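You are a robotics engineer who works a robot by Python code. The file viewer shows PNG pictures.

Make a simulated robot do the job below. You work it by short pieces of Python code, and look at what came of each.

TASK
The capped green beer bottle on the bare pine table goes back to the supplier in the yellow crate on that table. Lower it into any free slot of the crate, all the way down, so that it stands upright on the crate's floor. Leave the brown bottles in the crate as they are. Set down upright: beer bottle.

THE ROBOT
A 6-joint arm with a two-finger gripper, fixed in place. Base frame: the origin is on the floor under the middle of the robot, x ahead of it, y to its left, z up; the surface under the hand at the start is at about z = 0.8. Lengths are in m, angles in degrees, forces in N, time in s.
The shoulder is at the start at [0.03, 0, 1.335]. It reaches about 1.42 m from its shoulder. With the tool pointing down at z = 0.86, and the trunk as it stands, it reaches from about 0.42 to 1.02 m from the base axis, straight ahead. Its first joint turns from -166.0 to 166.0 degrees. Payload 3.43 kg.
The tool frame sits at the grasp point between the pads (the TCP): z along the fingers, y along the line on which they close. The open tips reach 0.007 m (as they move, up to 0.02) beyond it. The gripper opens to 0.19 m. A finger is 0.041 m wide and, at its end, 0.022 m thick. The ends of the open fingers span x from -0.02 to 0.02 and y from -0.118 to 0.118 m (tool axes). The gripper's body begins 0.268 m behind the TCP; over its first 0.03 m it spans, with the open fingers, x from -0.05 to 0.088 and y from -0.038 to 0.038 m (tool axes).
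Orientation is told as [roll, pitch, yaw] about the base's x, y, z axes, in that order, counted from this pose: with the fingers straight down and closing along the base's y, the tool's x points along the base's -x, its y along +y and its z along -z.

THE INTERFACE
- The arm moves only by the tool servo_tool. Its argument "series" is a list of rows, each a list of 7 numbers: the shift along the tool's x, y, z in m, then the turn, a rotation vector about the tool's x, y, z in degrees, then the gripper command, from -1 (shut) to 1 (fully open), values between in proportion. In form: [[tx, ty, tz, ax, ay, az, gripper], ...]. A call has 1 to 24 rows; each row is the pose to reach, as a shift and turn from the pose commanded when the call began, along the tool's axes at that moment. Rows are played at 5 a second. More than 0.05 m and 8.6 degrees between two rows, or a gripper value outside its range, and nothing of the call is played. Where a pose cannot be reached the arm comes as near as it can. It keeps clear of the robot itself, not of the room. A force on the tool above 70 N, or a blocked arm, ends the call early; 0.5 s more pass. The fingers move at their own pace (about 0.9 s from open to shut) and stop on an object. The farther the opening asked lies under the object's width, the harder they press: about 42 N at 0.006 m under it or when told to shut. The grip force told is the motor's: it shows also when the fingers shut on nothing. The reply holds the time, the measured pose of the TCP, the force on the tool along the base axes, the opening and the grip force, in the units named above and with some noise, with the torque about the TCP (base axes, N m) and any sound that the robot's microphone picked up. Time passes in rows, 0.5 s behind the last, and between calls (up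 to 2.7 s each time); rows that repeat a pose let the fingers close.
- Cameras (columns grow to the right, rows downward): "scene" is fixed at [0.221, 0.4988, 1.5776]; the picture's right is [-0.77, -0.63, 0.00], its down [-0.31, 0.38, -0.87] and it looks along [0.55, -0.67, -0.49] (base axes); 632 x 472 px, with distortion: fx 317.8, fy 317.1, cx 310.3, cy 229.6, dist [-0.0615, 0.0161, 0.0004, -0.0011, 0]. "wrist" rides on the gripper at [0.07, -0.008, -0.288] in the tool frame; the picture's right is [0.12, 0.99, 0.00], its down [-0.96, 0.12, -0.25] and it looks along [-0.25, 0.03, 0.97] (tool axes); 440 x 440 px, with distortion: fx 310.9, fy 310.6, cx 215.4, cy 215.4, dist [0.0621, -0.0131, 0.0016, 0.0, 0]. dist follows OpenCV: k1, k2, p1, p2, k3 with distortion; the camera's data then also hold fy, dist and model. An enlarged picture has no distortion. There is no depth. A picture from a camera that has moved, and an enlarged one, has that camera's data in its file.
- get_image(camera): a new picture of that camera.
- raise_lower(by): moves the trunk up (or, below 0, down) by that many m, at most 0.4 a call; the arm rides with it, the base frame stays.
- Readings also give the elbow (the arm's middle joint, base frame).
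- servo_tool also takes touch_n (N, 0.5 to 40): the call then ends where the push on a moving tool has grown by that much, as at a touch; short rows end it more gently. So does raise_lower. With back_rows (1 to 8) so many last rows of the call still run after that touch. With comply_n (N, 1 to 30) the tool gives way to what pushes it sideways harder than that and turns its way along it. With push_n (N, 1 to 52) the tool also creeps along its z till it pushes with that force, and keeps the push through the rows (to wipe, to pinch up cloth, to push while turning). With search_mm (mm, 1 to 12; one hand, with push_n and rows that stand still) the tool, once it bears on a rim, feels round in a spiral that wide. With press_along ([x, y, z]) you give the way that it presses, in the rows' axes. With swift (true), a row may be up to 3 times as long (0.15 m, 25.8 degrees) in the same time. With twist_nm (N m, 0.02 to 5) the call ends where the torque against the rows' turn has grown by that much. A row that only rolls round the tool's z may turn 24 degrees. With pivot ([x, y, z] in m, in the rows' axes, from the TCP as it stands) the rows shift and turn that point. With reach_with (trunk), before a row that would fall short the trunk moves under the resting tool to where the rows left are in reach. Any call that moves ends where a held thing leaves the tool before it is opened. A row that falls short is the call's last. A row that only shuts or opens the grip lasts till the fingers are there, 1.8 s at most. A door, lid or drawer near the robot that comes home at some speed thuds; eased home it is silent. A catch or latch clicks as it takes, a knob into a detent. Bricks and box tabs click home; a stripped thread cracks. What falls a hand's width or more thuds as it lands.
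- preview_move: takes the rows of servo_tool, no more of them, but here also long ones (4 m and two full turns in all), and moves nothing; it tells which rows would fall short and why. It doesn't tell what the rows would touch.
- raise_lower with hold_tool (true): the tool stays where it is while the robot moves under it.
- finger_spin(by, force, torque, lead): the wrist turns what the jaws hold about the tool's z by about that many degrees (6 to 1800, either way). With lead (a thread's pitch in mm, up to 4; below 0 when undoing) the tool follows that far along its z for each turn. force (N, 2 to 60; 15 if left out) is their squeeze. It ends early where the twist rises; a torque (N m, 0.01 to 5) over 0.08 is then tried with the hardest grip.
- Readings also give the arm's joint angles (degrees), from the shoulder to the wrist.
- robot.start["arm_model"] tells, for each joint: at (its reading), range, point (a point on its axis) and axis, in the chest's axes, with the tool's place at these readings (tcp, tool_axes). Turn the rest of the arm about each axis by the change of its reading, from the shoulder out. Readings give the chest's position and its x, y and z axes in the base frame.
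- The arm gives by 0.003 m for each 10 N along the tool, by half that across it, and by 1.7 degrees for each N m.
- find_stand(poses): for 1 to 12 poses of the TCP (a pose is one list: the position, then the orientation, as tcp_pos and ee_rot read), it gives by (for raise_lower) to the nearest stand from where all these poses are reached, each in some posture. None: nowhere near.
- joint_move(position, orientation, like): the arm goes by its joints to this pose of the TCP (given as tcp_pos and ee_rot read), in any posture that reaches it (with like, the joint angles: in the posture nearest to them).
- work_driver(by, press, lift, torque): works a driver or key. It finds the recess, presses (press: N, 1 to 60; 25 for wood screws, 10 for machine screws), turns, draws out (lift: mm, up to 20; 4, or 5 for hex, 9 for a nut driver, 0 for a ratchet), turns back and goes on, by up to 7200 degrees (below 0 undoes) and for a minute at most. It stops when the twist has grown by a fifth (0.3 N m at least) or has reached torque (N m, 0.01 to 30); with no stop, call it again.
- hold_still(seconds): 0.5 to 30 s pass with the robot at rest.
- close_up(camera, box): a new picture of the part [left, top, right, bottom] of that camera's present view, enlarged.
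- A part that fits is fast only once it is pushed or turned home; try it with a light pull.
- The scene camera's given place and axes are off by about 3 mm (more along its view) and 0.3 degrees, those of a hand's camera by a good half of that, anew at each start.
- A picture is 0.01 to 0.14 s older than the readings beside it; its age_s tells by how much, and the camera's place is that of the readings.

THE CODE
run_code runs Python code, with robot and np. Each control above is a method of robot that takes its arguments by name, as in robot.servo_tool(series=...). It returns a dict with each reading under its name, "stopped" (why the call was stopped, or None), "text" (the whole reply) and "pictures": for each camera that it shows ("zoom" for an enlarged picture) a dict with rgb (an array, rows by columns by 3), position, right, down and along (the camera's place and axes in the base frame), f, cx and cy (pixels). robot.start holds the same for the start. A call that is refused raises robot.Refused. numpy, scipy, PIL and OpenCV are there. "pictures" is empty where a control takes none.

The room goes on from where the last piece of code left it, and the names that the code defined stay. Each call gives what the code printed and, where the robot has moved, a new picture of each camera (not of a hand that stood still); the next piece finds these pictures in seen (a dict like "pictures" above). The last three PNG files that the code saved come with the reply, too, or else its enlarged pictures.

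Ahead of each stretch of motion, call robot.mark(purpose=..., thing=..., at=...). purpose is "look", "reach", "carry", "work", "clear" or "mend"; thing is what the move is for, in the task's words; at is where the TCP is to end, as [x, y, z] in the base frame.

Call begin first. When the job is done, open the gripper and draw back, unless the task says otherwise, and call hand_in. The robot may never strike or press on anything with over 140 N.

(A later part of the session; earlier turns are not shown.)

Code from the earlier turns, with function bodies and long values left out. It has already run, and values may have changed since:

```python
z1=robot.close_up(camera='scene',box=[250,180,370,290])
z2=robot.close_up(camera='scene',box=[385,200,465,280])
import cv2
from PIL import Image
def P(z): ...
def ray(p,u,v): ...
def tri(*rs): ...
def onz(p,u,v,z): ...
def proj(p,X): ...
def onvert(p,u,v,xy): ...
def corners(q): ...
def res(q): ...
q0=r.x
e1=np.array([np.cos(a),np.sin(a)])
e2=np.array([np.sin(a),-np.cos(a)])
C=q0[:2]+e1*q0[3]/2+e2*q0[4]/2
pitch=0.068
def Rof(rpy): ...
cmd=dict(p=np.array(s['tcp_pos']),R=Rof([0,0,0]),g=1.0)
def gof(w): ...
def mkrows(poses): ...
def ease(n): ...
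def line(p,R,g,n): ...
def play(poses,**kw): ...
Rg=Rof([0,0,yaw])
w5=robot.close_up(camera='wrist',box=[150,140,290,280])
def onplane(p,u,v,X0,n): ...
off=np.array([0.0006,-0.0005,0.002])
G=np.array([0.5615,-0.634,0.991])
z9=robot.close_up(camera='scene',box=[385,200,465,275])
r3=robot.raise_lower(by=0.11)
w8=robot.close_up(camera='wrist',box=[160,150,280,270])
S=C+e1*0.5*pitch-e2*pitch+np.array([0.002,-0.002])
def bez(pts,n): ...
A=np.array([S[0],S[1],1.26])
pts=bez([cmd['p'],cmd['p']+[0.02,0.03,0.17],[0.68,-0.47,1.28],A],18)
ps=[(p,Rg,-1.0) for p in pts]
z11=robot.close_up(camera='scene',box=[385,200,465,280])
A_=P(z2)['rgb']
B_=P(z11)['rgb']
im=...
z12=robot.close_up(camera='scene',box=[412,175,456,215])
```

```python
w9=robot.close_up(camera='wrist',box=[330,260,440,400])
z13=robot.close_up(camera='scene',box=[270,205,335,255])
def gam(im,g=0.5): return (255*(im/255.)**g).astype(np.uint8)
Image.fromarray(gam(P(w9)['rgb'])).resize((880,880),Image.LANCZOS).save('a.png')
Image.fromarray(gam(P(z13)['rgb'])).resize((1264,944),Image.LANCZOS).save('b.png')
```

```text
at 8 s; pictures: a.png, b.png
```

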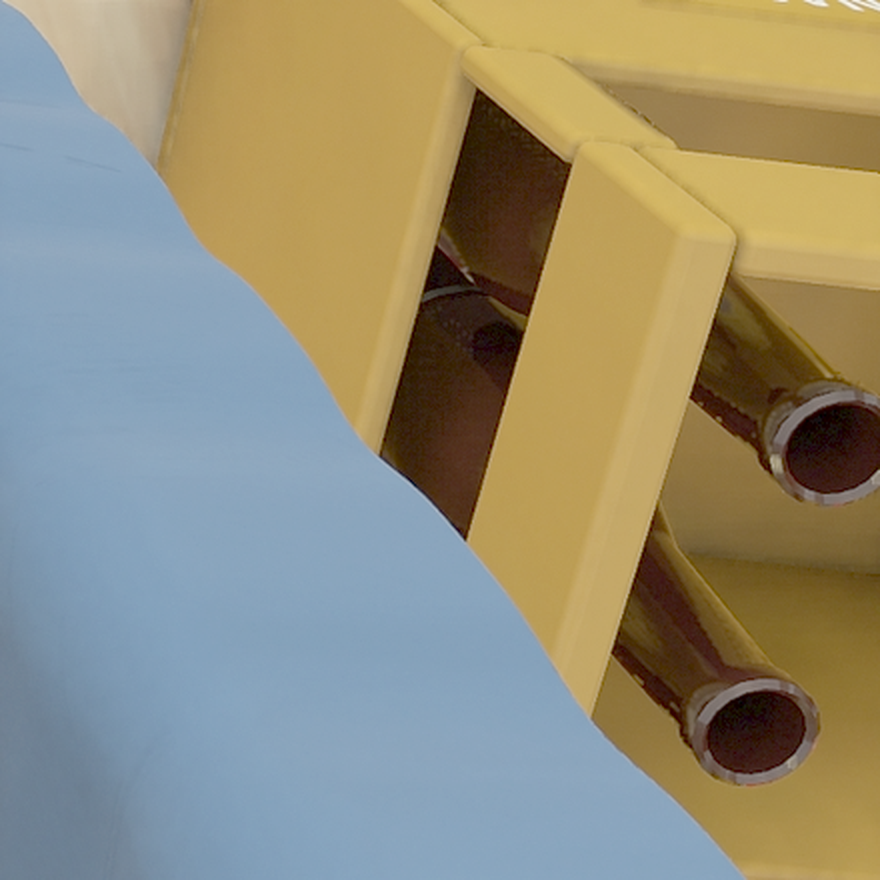

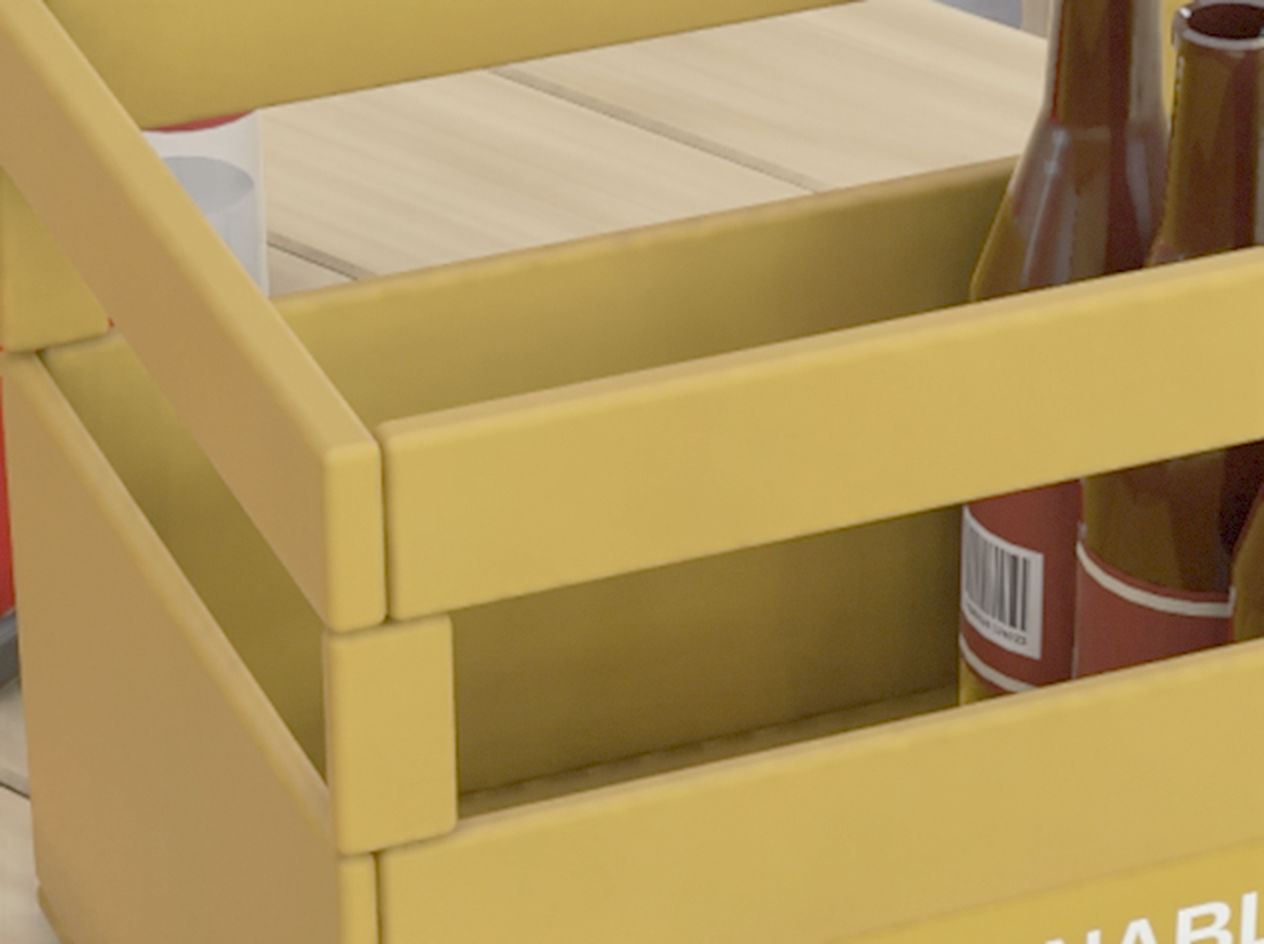

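```python
E1=np.r_[e1,0];E2=np.r_[e2,0];O=np.r_[q0[:2],0.8]
for uv in [(470/2,793/2),(700/2,737/2),(950/2,683/2)]:
    X=onplane(P(z13),*uv,O+E2*(q0[4]-0.01),E2);print(X.round(4),round((X-O)@E1,3))
for uv in [(690/2,556/2),(878/2,574/2)]:
    X=onplane(P(w9),*uv,O+E2*(q0[4]-0.01),E2);print(X.round(4),round((X-O)@E1,3))
# bottle now
L=onz(P(w8),132,112,0.918);Rr=onz(P(w8),274,120,0.918);print(L,Rr,(L+Rr)/2,np.linalg.norm(L-Rr))
L=onz(P(w5),136,148,0.918);Rr=onz(P(w5),266,148,0.918);print('before',(L+Rr)/2)
print('barcode/label top', onz(P(w8),201,47,0.895), onz(P(w5),200,81,0.895))
print('cap edge',onz(P(w8),203,119,1.013),onz(P(w5),199.5,152,1.013))
print('scene cap',onz(P(z2),323,94,1.018),onz(P(z11),326,94.3,1.018))
for zz in (1.15,1.18,1.2):
  for j in (0,0.3,0.5,0.7,1):
    S=C+e1*0.5*pitch+e2*(j-1)*pitch
    print(zz,j,S.round(3),robot.preview_move(series=mkrows([([S[0],S[1],zz],Rg,-1)]))['text'][:150])
```

```text
[ 1.0336 -0.3799  0.808 ] 0.19
[ 1.0065 -0.4324  0.8089] 0.131
[ 0.9761 -0.4912  0.8078] 0.065
[ 1.0339 -0.3792  0.8181] 0.191
[ 1.0635 -0.3221  0.8167] 0.255
[ 0.5435 -0.6594  0.918 ] [ 0.5671 -0.6053  0.918 ] [ 0.5553  -0.63235  0.918  ] 0.05902346990816456
before [ 0.5603  -0.63255  0.918  ]
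barcode/label top [ 0.5302 -0.624   0.895 ] [ 0.5336 -0.6233  0.895 ]
cap edge [ 0.5437 -0.6279  1.013 ] [ 0.5471 -0.6277  1.013 ]
scene cap [ 0.5611 -0.6333  1.018 ] [ 0.5593 -0.6341  1.018 ]
1.15 0 [ 0.877 -0.31 ] every row is in reach
1.15 0.3 [ 0.896 -0.32 ] every row is in reach
1.15 0.5 [ 0.908 -0.326] every row is in reach
1.15 0.7 [ 0.92  -0.332] every row is in reach
1.15 1 [ 0.938 -0.342] every row is in reach
1.18 0 [ 0.877 -0.31 ] every row is in reach
1.18 0.3 [ 0.896 -0.32 ] every row is in reach
1.18 0.5 [ 0.908 -0.326] every row is in reach
1.18 0.7 [ 0.92  -0.332] every row is in reach
1.18 1 [ 0.938 -0.342] every row is in reach
1.2 0 [ 0.877 -0.31 ] every row is in reach
1.2 0.3 [ 0.896 -0.32 ] every row is in reach
1.2 0.5 [ 0.908 -0.326] every row is in reach
1.2 0.7 [ 0.92  -0.332] every row is in reach
1.2 1 [ 0.938 -0.342] every row is in reach
at 8 s; pictures: scene, wrist
```

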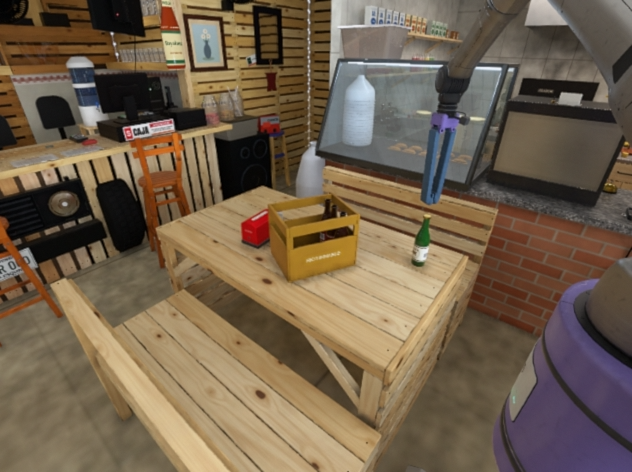

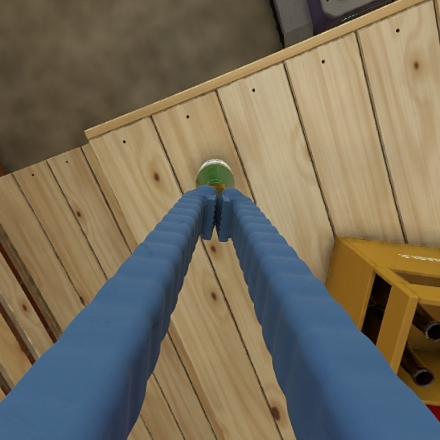

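```python
G=np.array([0.5585,-0.6342,0.887])
ps=[(p,R,gof(0.105)) for p,R,g in line(G,Rg,0,14)]+[(G,Rg,gof(0.09)),(G,Rg,-1.0)]
print(robot.preview_move(series=mkrows(ps))['text'])
robot.mark(purpose='mend',thing='green beer bottle',at=G.tolist())
r4=play(ps)
w10=robot.close_up(camera='wrist',box=[140,150,300,310])
z14=robot.close_up(camera='scene',box=[385,200,465,280])
```

```text
every row is in reach
time_s: 12.9
tcp_pos: [0.5592, -0.6346, 0.8892]
ee_rot: [-0.4, 0.0, -27.2]
wrist_force: [-0.2, -1.1, -0.3]
mean force: [-0.35, 0.67, 0.4]
moment: [-0.14, 0.22, 0.03]
grip_width: 0.0607
finger_force: 42.1
joint angles: [50.1, 66.4, 0.0, 78.6, -0.5, 34.8, -22.5]
elbow: [0.3728, -0.4109, 1.6313]
joints allow a turn about the tool's z of: [190.0, -150.0]
trunk travel left (down, up): [-0.421, 0.019]
chest position: [0.0006, -0.0003, 1.443]
chest axes: [[1.0, 0.0, -0.0009], [0.0, 1.0, -0.0001], [0.0009, 0.0001, 1.0]]
stopped None
at 13 s; pictures: scene, wrist, 107_zoom.png, 108_zoom.png
```

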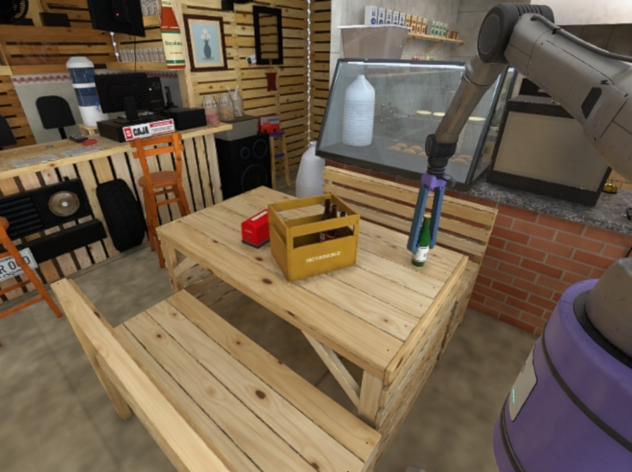

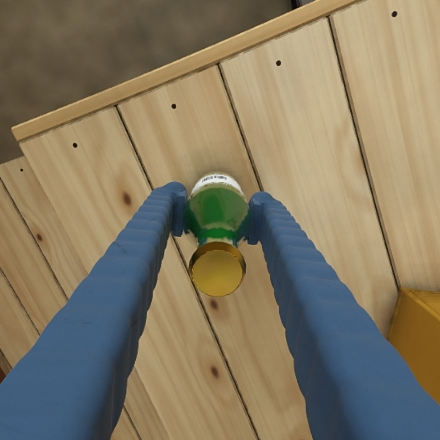

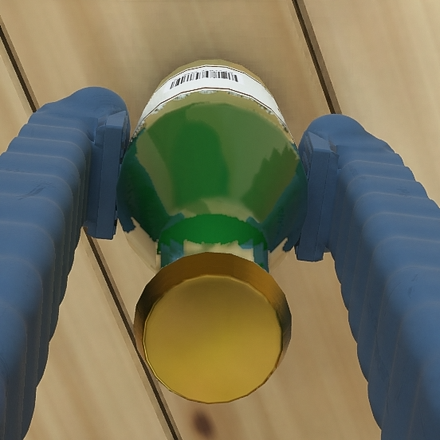

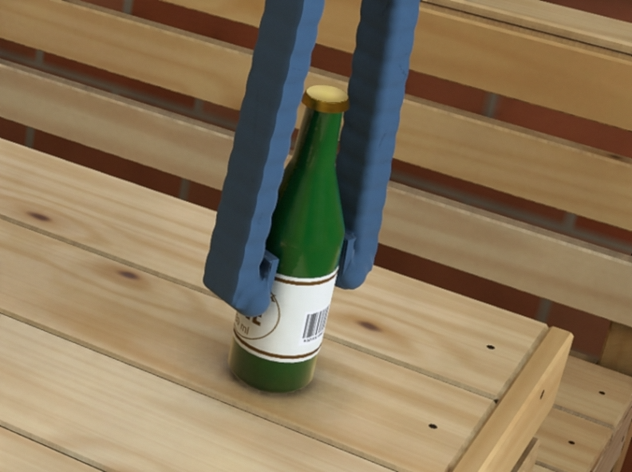

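```python
U=G+[0,0,0.03]
robot.mark(purpose='carry',thing='green beer bottle',at=U.tolist())
r5=play(line(U,Rg,-1.0,6))
w11=robot.close_up(camera='wrist',box=[140,150,300,310])
z15=robot.close_up(camera='scene',box=[385,200,465,280])
```

```text
time_s: 14.6
tcp_pos: [0.5608, -0.6346, 0.9196]
ee_rot: [0.2, 0.1, -27.2]
wrist_force: [0.2, 0.6, -5.9]
moment: [0.02, -0.02, 0.0]
grip_width: 0.0607
finger_force: 41.8
joint angles: [50.3, 64.1, 0.0, 79.1, 0.3, 36.9, -23.3]
elbow: [0.3698, -0.408, 1.6518]
joints allow a turn about the tool's z of: [190.0, -150.0]
trunk travel left (down, up): [-0.421, 0.019]
chest position: [0.0007, -0.0009, 1.4429]
chest axes: [[1.0, 0.0, -0.001], [0.0, 1.0, 0.0003], [0.001, -0.0003, 1.0]]
stopped None
at 15 s; pictures: scene, wrist, 111_zoom.png, 112_zoom.png
```

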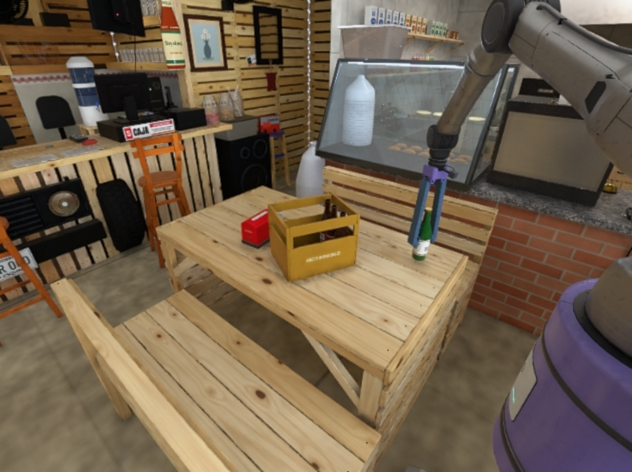

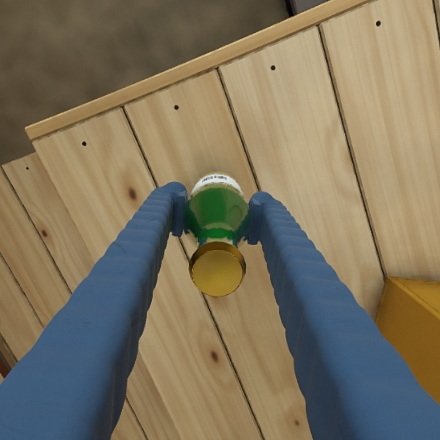

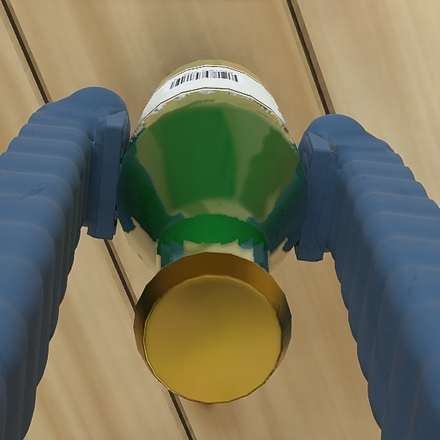

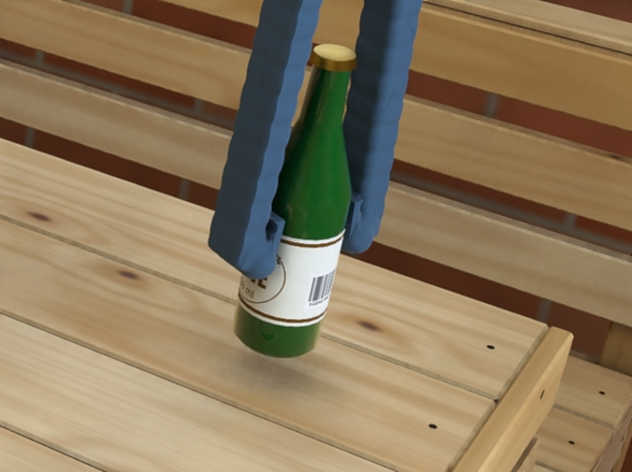

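```python
S=C+e1*0.5*pitch-e2*0.8*pitch+np.array([0.002,-0.002])
A=np.array([S[0],S[1],1.16])
pts=bez([cmd['p'],cmd['p']+[0.03,0.05,0.2],[0.68,-0.40,1.2],A],24)
ps=[(p,Rg,-1.0) for p in pts]
ok=True
for p in pts:
    d=p[:2]-q0[:2];u,v=d@e1,d@e2
    gap=np.hypot(max(-u-0.065,0),max(-v-0.032,0));h=p[2]-0.089-1.039
    print(p.round(3),round(gap,3),round(h,3))
    if gap<0.03 and h<0.025: ok=False
pv=robot.preview_move(series=mkrows(ps))['text'];print(pv,ok)
if ok and pv.startswith('every'):
    robot.mark(purpose='carry',thing='green beer bottle',at=A.tolist())
    r6=play(ps)
    w12=robot.close_up(camera='wrist',box=[70,110,360,400])
    z16=robot.close_up(camera='scene',box=[235,130,385,290])
```

```text
[ 0.559 -0.634  0.919] 0.197 -0.209
[ 0.56  -0.632  0.926] 0.195 -0.202
[ 0.562 -0.628  0.938] 0.191 -0.19
[ 0.565 -0.623  0.954] 0.185 -0.174
[ 0.569 -0.616  0.973] 0.177 -0.155
[ 0.575 -0.605  0.995] 0.165 -0.133
[ 0.583 -0.592  1.019] 0.151 -0.109
[ 0.593 -0.576  1.045] 0.132 -0.083
[ 0.606 -0.556  1.069] 0.11 -0.059
[ 0.622 -0.533  1.093] 0.085 -0.035
[ 0.64  -0.509  1.114] 0.059 -0.014
[ 0.662 -0.483  1.132] 0.037 0.004
[ 0.685 -0.457  1.146] 0.027 0.018
[ 0.711 -0.432  1.157] 0.016 0.029
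[ 0.738 -0.409  1.164] 0.003 0.036
[ 0.764 -0.388  1.168] 0.0 0.04
[ 0.791 -0.37   1.17 ] 0.0 0.042
[ 0.815 -0.355  1.169] 0.0 0.041
[ 0.837 -0.343  1.168] 0.0 0.04
[ 0.856 -0.334  1.166] 0.0 0.038
[ 0.871 -0.327  1.164] 0.0 0.036
[ 0.882 -0.322  1.162] 0.0 0.034
[ 0.889 -0.32   1.16 ] 0.0 0.032
[ 0.891 -0.319  1.16 ] 0.0 0.032
every row is in reach False
at 15 s; pictures: scene, wrist
```

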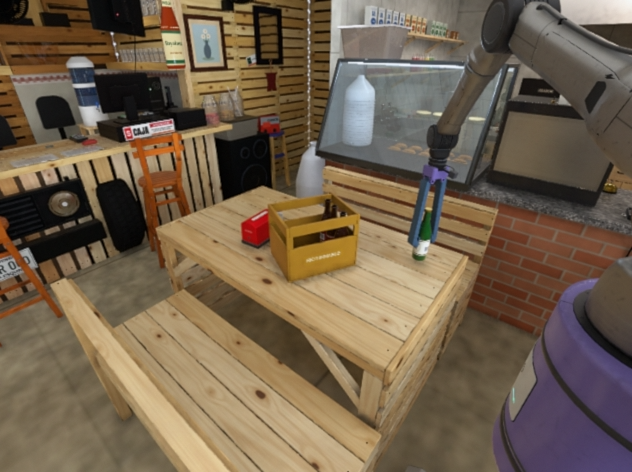

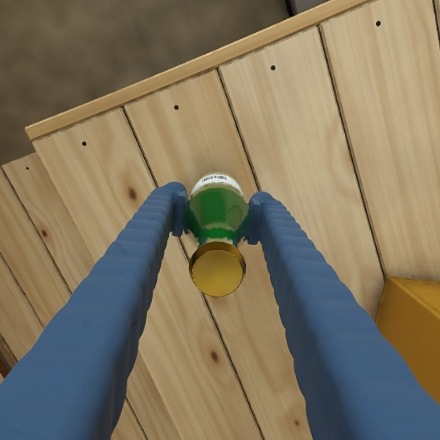

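```python
pts=bez([cmd['p'],cmd['p']+[0.025,0.05,0.23],[0.67,-0.40,1.205],A],24)
ps=[(p,Rg,-1.0) for p in pts]
ok=True
for p in pts:
    d=p[:2]-q0[:2];u,v=d@e1,d@e2
    gap=np.hypot(max(-u-0.065,0),max(-v-0.032,0));h=p[2]-0.089-1.039
    if gap<0.03 and h<0.025: ok=False
pv=robot.preview_move(series=mkrows(ps))['text'];print(pv,ok)
if ok and pv.startswith('every'):
    robot.mark(purpose='carry',thing='green beer bottle',at=A.tolist())
    r6=play(ps)
    w12=robot.close_up(camera='wrist',box=[70,110,360,400])
    z16=robot.close_up(camera='scene',box=[235,130,385,290])
    w13=robot.close_up(camera='wrist',box=[140,150,300,310])
```

```text
every row is in reach True
time_s: 20.4
tcp_pos: [0.894, -0.3202, 1.1625]
ee_rot: [0.2, 0.2, -27.3]
wrist_force: [-0.2, 0.5, -5.5]
moment: [-0.05, 0.0, 0.01]
grip_width: 0.0607
finger_force: 41.6
joint angles: [20.5, 58.0, 0.0, 55.2, 0.2, 66.9, 6.7]
elbow: [0.506, -0.1796, 1.7072]
joints allow a turn about the tool's z of: [160.0, -180.0]
trunk travel left (down, up): [-0.421, 0.019]
chest position: [0.0014, 0.0009, 1.4431]
chest axes: [[1.0, 0.0, -0.0014], [0.0, 1.0, 0.0001], [0.0014, -0.0001, 1.0]]
stopped None
at 20 s; pictures: scene, wrist, 118_zoom.png, 119_zoom.png, 120_zoom.png
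```

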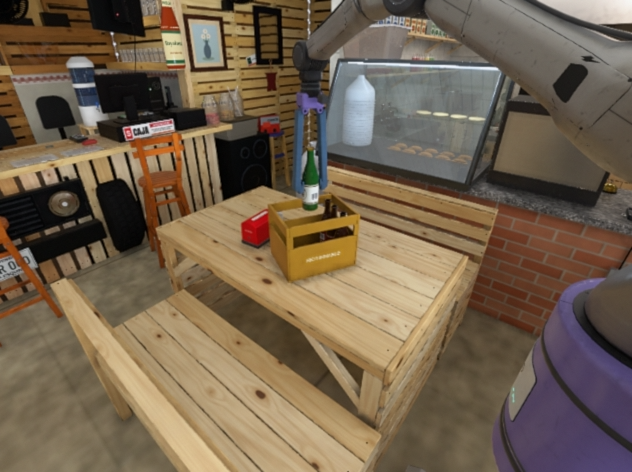

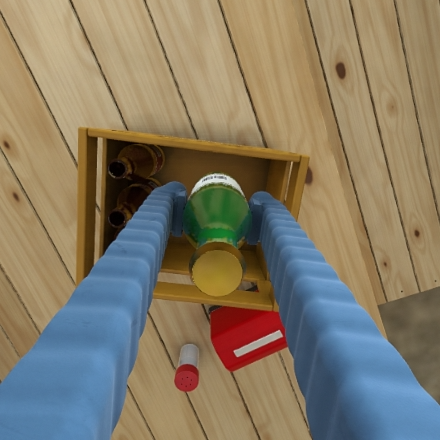

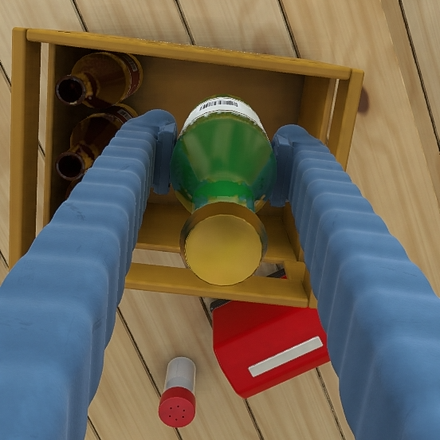

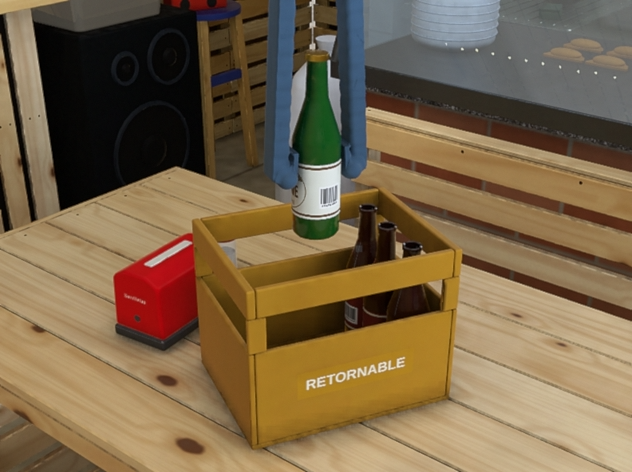

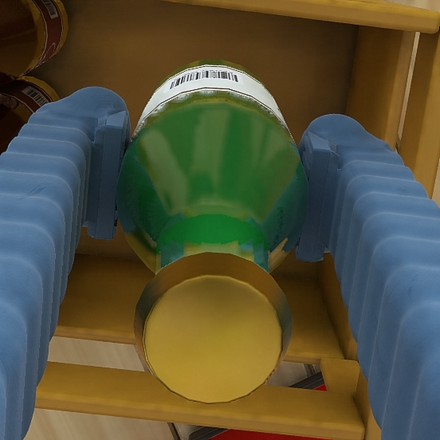

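```python
def uvw(X): d=np.array(X)[:2]-q0[:2];return (round(float(d@e1),4),round(float(d@e2),4))
for n,a_,b_ in [('R1',(13,28),(530,147)),('L1',(364,70),(219,210)),('brown near',(70,90),(457,142)),('brown mid',(69,166),(421,113))]:
    X,e=tri(ray(P(w12),*a_),ray(P(z1),*b_));print(n,X,e,uvw(X))
for n,uv in [('outer L',(13,28)),('outer R',(364,70)),('rail in 1',(100,44)),('rail in 2',(300,68)),('side in',(352,80)),('far outer',(200,296))]:
    X=onz(P(w12),*uv,1.036);print(n,X,uvw(X))
print('tcp',uvw(r6['tcp_pos']))
w14=robot.close_up(camera='wrist',box=[150,120,320,230])
im=gam(P(w14)['rgb']).copy()
im=np.array(Image.fromarray(im).resize((880,880),Image.LANCZOS))
th=np.linspace(0,2*np.pi,50)
for zz,col in((0.808,(255,0,0)),(1.036,(0,0,255))):
    c=q0[:2]+e1*0.18+e2*0.056
    pp=proj(P(w14),np.c_[c[0]+0.031*np.cos(th),c[1]+0.031*np.sin(th),np.full(50,zz)])*2
    cv2.polylines(im,[pp.astype(np.int32)],True,col,1)
Image.fromarray(im).save('a.png')
```

```text
R1 [ 0.7556 -0.4537  1.0324] [0.0006, 0.0006] (-0.0028, 0.0022)
L1 [ 0.8895 -0.189   1.0374] [0.0033, 0.0033] (0.2938, -0.0004)
brown near [ 0.8194 -0.433   1.0252] [0.0008, 0.0008] (0.0449, 0.0494)
brown mid [ 0.882  -0.4639  1.024 ] [0.0013, 0.0013] (0.0461, 0.1192)
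outer L [ 0.7567 -0.4519  1.036 ] (-0.0007, 0.0023)
outer R [ 0.8925 -0.1866  1.036 ] (0.2973, 0.0012)
rail in 1 [ 0.7939 -0.3891  1.036 ] (0.0722, 0.0066)
rail in 2 [ 0.8717 -0.2374  1.036 ] (0.2426, 0.006)
side in [ 0.897  -0.1986  1.036 ] (0.2887, 0.0107)
far outer [ 1.0433 -0.3948  1.036 ] (0.1816, 0.2307)
tcp (0.1793, 0.0639)
at 20 s; pictures: a.png
```

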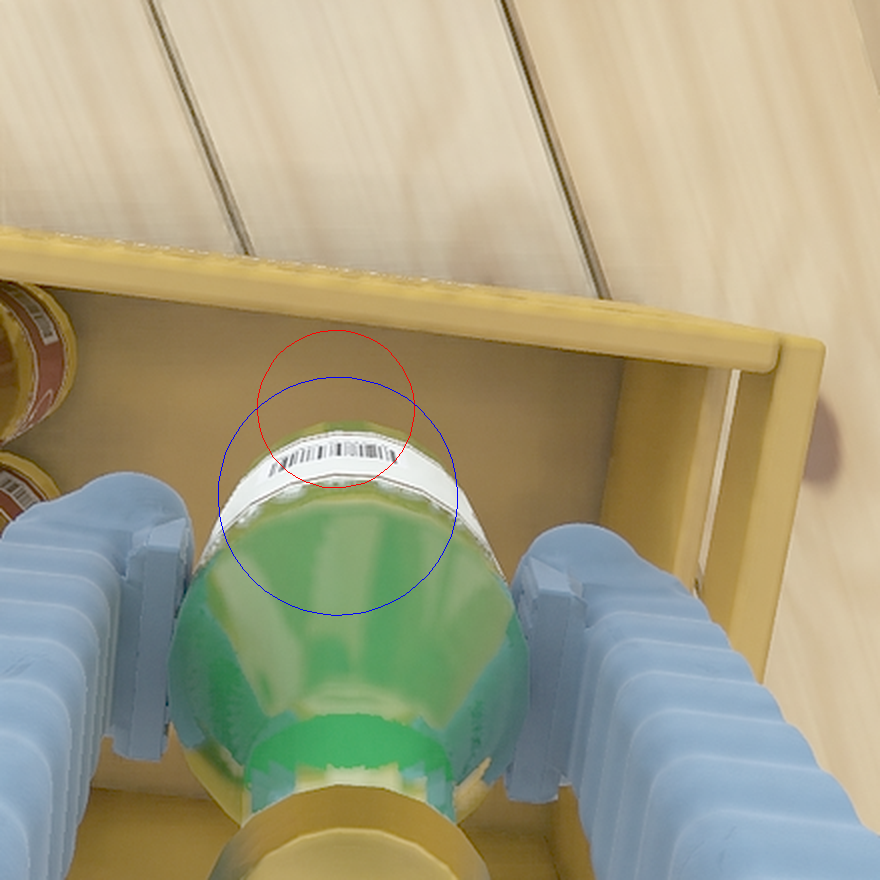

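```python
off=np.array([0.0025,-0.001,0.0025])
cmd['p']=cmd['p']+off
S=q0[:2]+e1*0.182+e2*0.054
robot.mark(purpose='carry',thing='green beer bottle',at=[float(S[0]),float(S[1]),0.897])
ps=line([S[0],S[1],0.92],Rg,-1.0,14)
print(robot.preview_move(series=mkrows(ps))['text'])
r7=play(ps)
if r7['stopped'] is None and r7['wrist_force'][2]<-3:
    ps=[(np.array([S[0],S[1],zz]),Rg,-1.0) for zz in np.arange(0.917,0.884,-0.003)]
    r8=play(ps,touch_n=4.5)
    print(uvw(r8['tcp_pos']))
w15=robot.close_up(camera='wrist',box=[140,150,300,310])
z17=robot.close_up(camera='scene',box=[250,180,370,290])
```

```text
every row is in reach
time_s: 23.5
tcp_pos: [0.885, -0.3141, 0.92]
ee_rot: [0.2, 0.3, -27.3]
wrist_force: [-0.2, -0.1, -5.7]
moment: [-0.02, -0.01, -0.03]
grip_width: 0.0607
finger_force: 41.5
joint angles: [20.3, 71.5, 0.0, 59.1, 0.3, 49.5, 6.8]
elbow: [0.5504, -0.1933, 1.5833]
joints allow a turn about the tool's z of: [160.0, -180.0]
trunk travel left (down, up): [-0.421, 0.019]
chest position: [0.0016, 0.0009, 1.4431]
chest axes: [[1.0, 0.0, -0.0015], [0.0, 1.0, 0.0002], [0.0015, -0.0002, 1.0]]
stopped None
time_s: 26.0
tcp_pos: [0.8849, -0.314, 0.8968]
ee_rot: [0.2, 0.3, -27.3]
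wrist_force: [-0.7, -0.4, -4.8]
moment: [0.02, -0.03, 0.0]
grip_width: 0.0607
finger_force: 41.5
joint angles: [20.3, 73.2, 0.0, 58.5, 0.3, 48.5, 6.8]
elbow: [0.5559, -0.1943, 1.5687]
joints allow a turn about the tool's z of: [160.0, -180.0]
trunk travel left (down, up): [-0.422, 0.018]
chest position: [0.0017, 0.0009, 1.4431]
chest axes: [[1.0, 0.0, -0.0016], [0.0, 1.0, 0.0001], [0.0016, -0.0001, 1.0]]
stopped in row 10: the force on the tool changed by as much as was asked; the commanded pose now lies on the row's line, as far along as the tool got
stopped stopped in row 10: the force on the tool changed by as much as was asked; the commanded pose now lies on the row's line, as far along as the tool got
(0.1806, 0.0529)
at 26 s; pictures: scene, wrist, 126_zoom.png, 127_zoom.png
```

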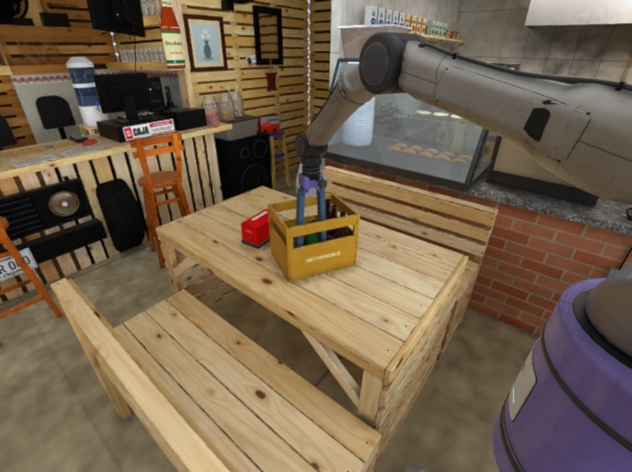

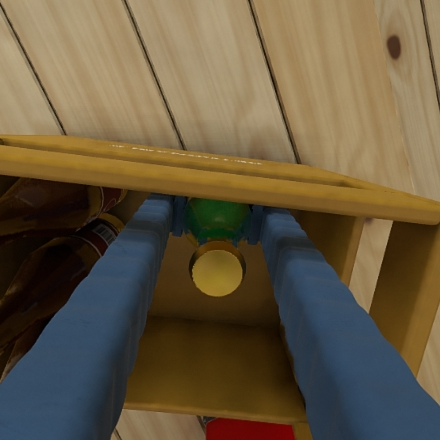

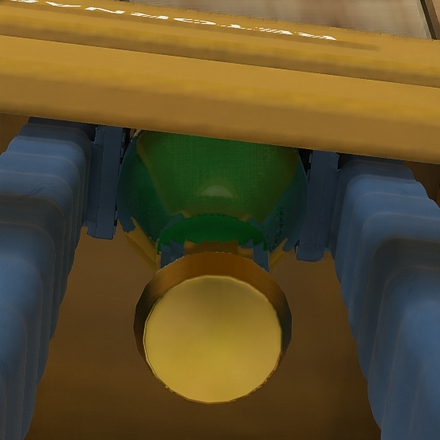

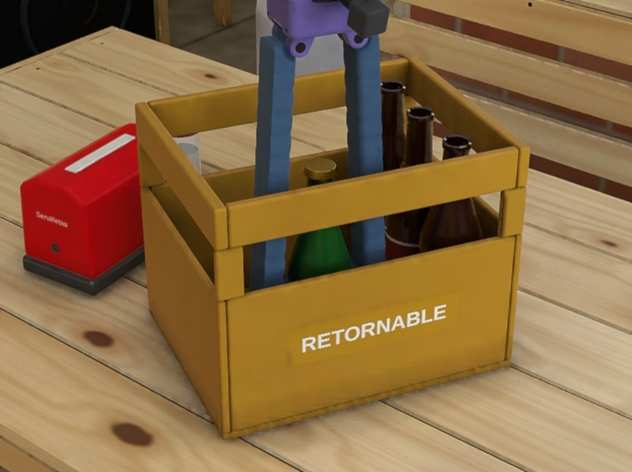

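```python
B=cmd['p'].copy();Rk=cmd['R'].copy();go=gof(0.088)
top=B+[0,0,0.25]
robot.mark(purpose='clear',thing='green beer bottle',at=top.tolist())
B1=B-[0,0,0.0007]
ps=[(B1,Rk,go)]*3+[(B1+(top-B1)*u,Rk,go) for u in ease(13)]
r9=play(ps)
w16=robot.close_up(camera='wrist',box=[70,100,330,330])
z18=robot.close_up(camera='scene',box=[250,180,370,290])
Image.fromarray(P(w16)['rgb']).resize((880,880),Image.LANCZOS).save('a.png')
Image.fromarray(P(z18)['rgb']).save('b.png')
Image.fromarray(np.clip(np.abs(P(z18)['rgb'].astype(int)-P(z1)['rgb'])*3,0,255).astype(np.uint8)).save('diff.png')
```

```text
time_s: 29.7
tcp_pos: [0.8846, -0.313, 1.1468]
ee_rot: [0.1, 0.3, -27.3]
wrist_force: [0.3, 0.1, 0.3]
moment: [-0.01, 0.02, -0.01]
grip_width: 0.088
finger_force: 0.0
joint angles: [20.2, 57.4, 0.0, 58.9, 0.2, 63.9, 7.0]
elbow: [0.5019, -0.1712, 1.7137]
joints allow a turn about the tool's z of: [160.0, -180.0]
trunk travel left (down, up): [-0.422, 0.018]
chest position: [0.0011, 0.001, 1.4431]
chest axes: [[1.0, 0.0, -0.0011], [0.0, 1.0, 0.0001], [0.0011, -0.0001, 1.0]]
stopped None
at 30 s; pictures: scene, wrist, a.png, b.png, diff.png
```

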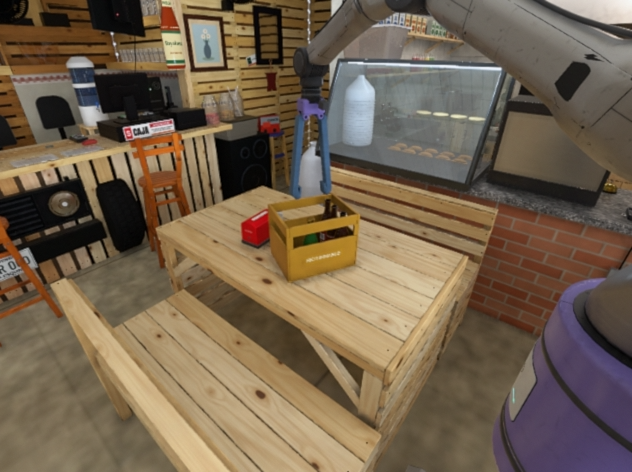

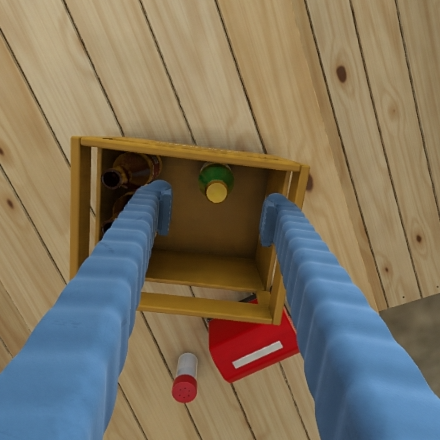

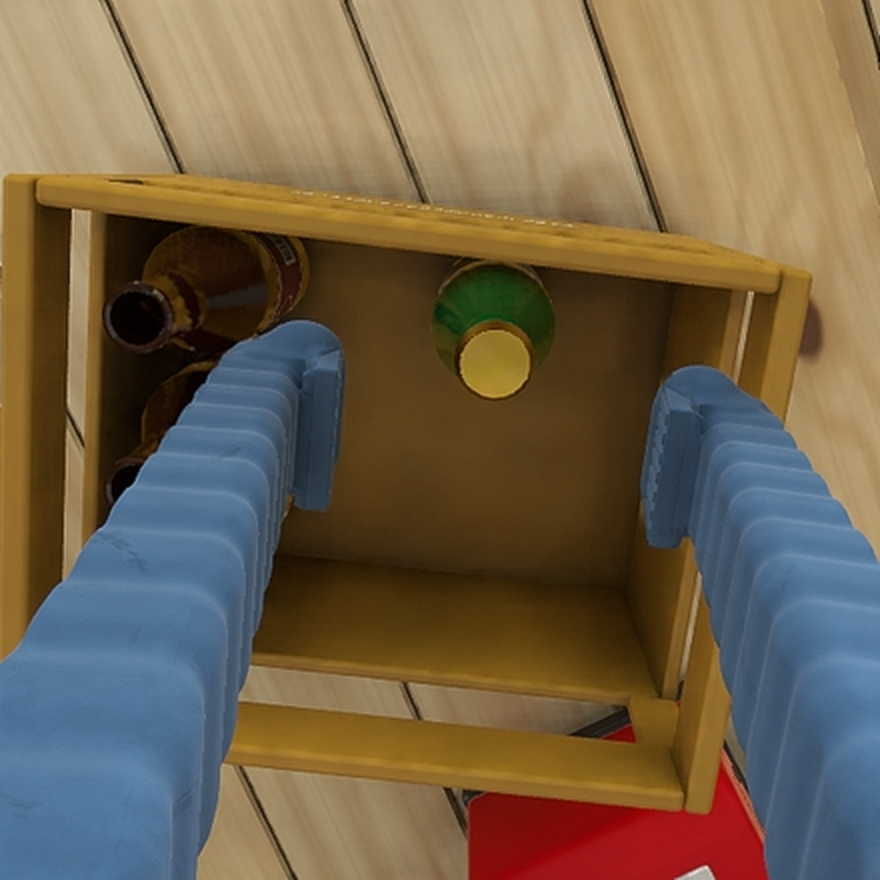

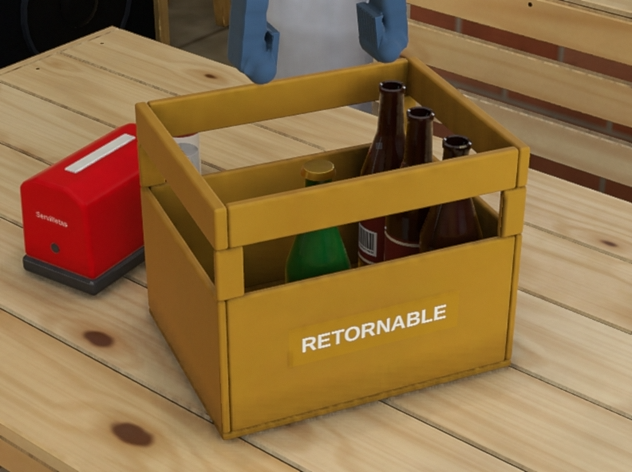

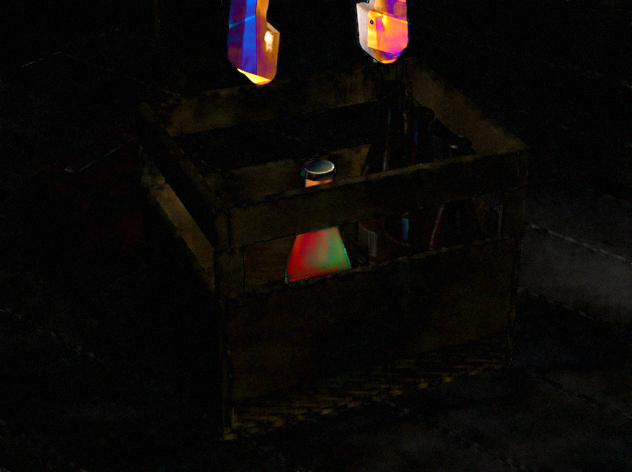

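```python
X,e=tri(ray(P(w16),495/2,363/2),ray(P(z18),319,166));print('cap',X,e,uvw(X))
Bc=(onz(P(w16),432/2,322/2,0.924)+onz(P(w16),556/2,322/2,0.924))/2;print('shoulder',Bc,uvw(Bc), 'cap by wrist only',onz(P(w16),495/2,363/2,1.026))
```

```text
cap [ 0.884  -0.3129  1.0283] [0.0015, 0.0015] (0.1812, 0.0516)
shoulder [ 0.88345 -0.3112   0.924  ] (0.1825, 0.0504) cap by wrist only [ 0.8856 -0.3122  1.026 ]
at 30 s; pictures: none, as the robot has not moved
```

Request:
hand_in()

```text
Handed in.
```

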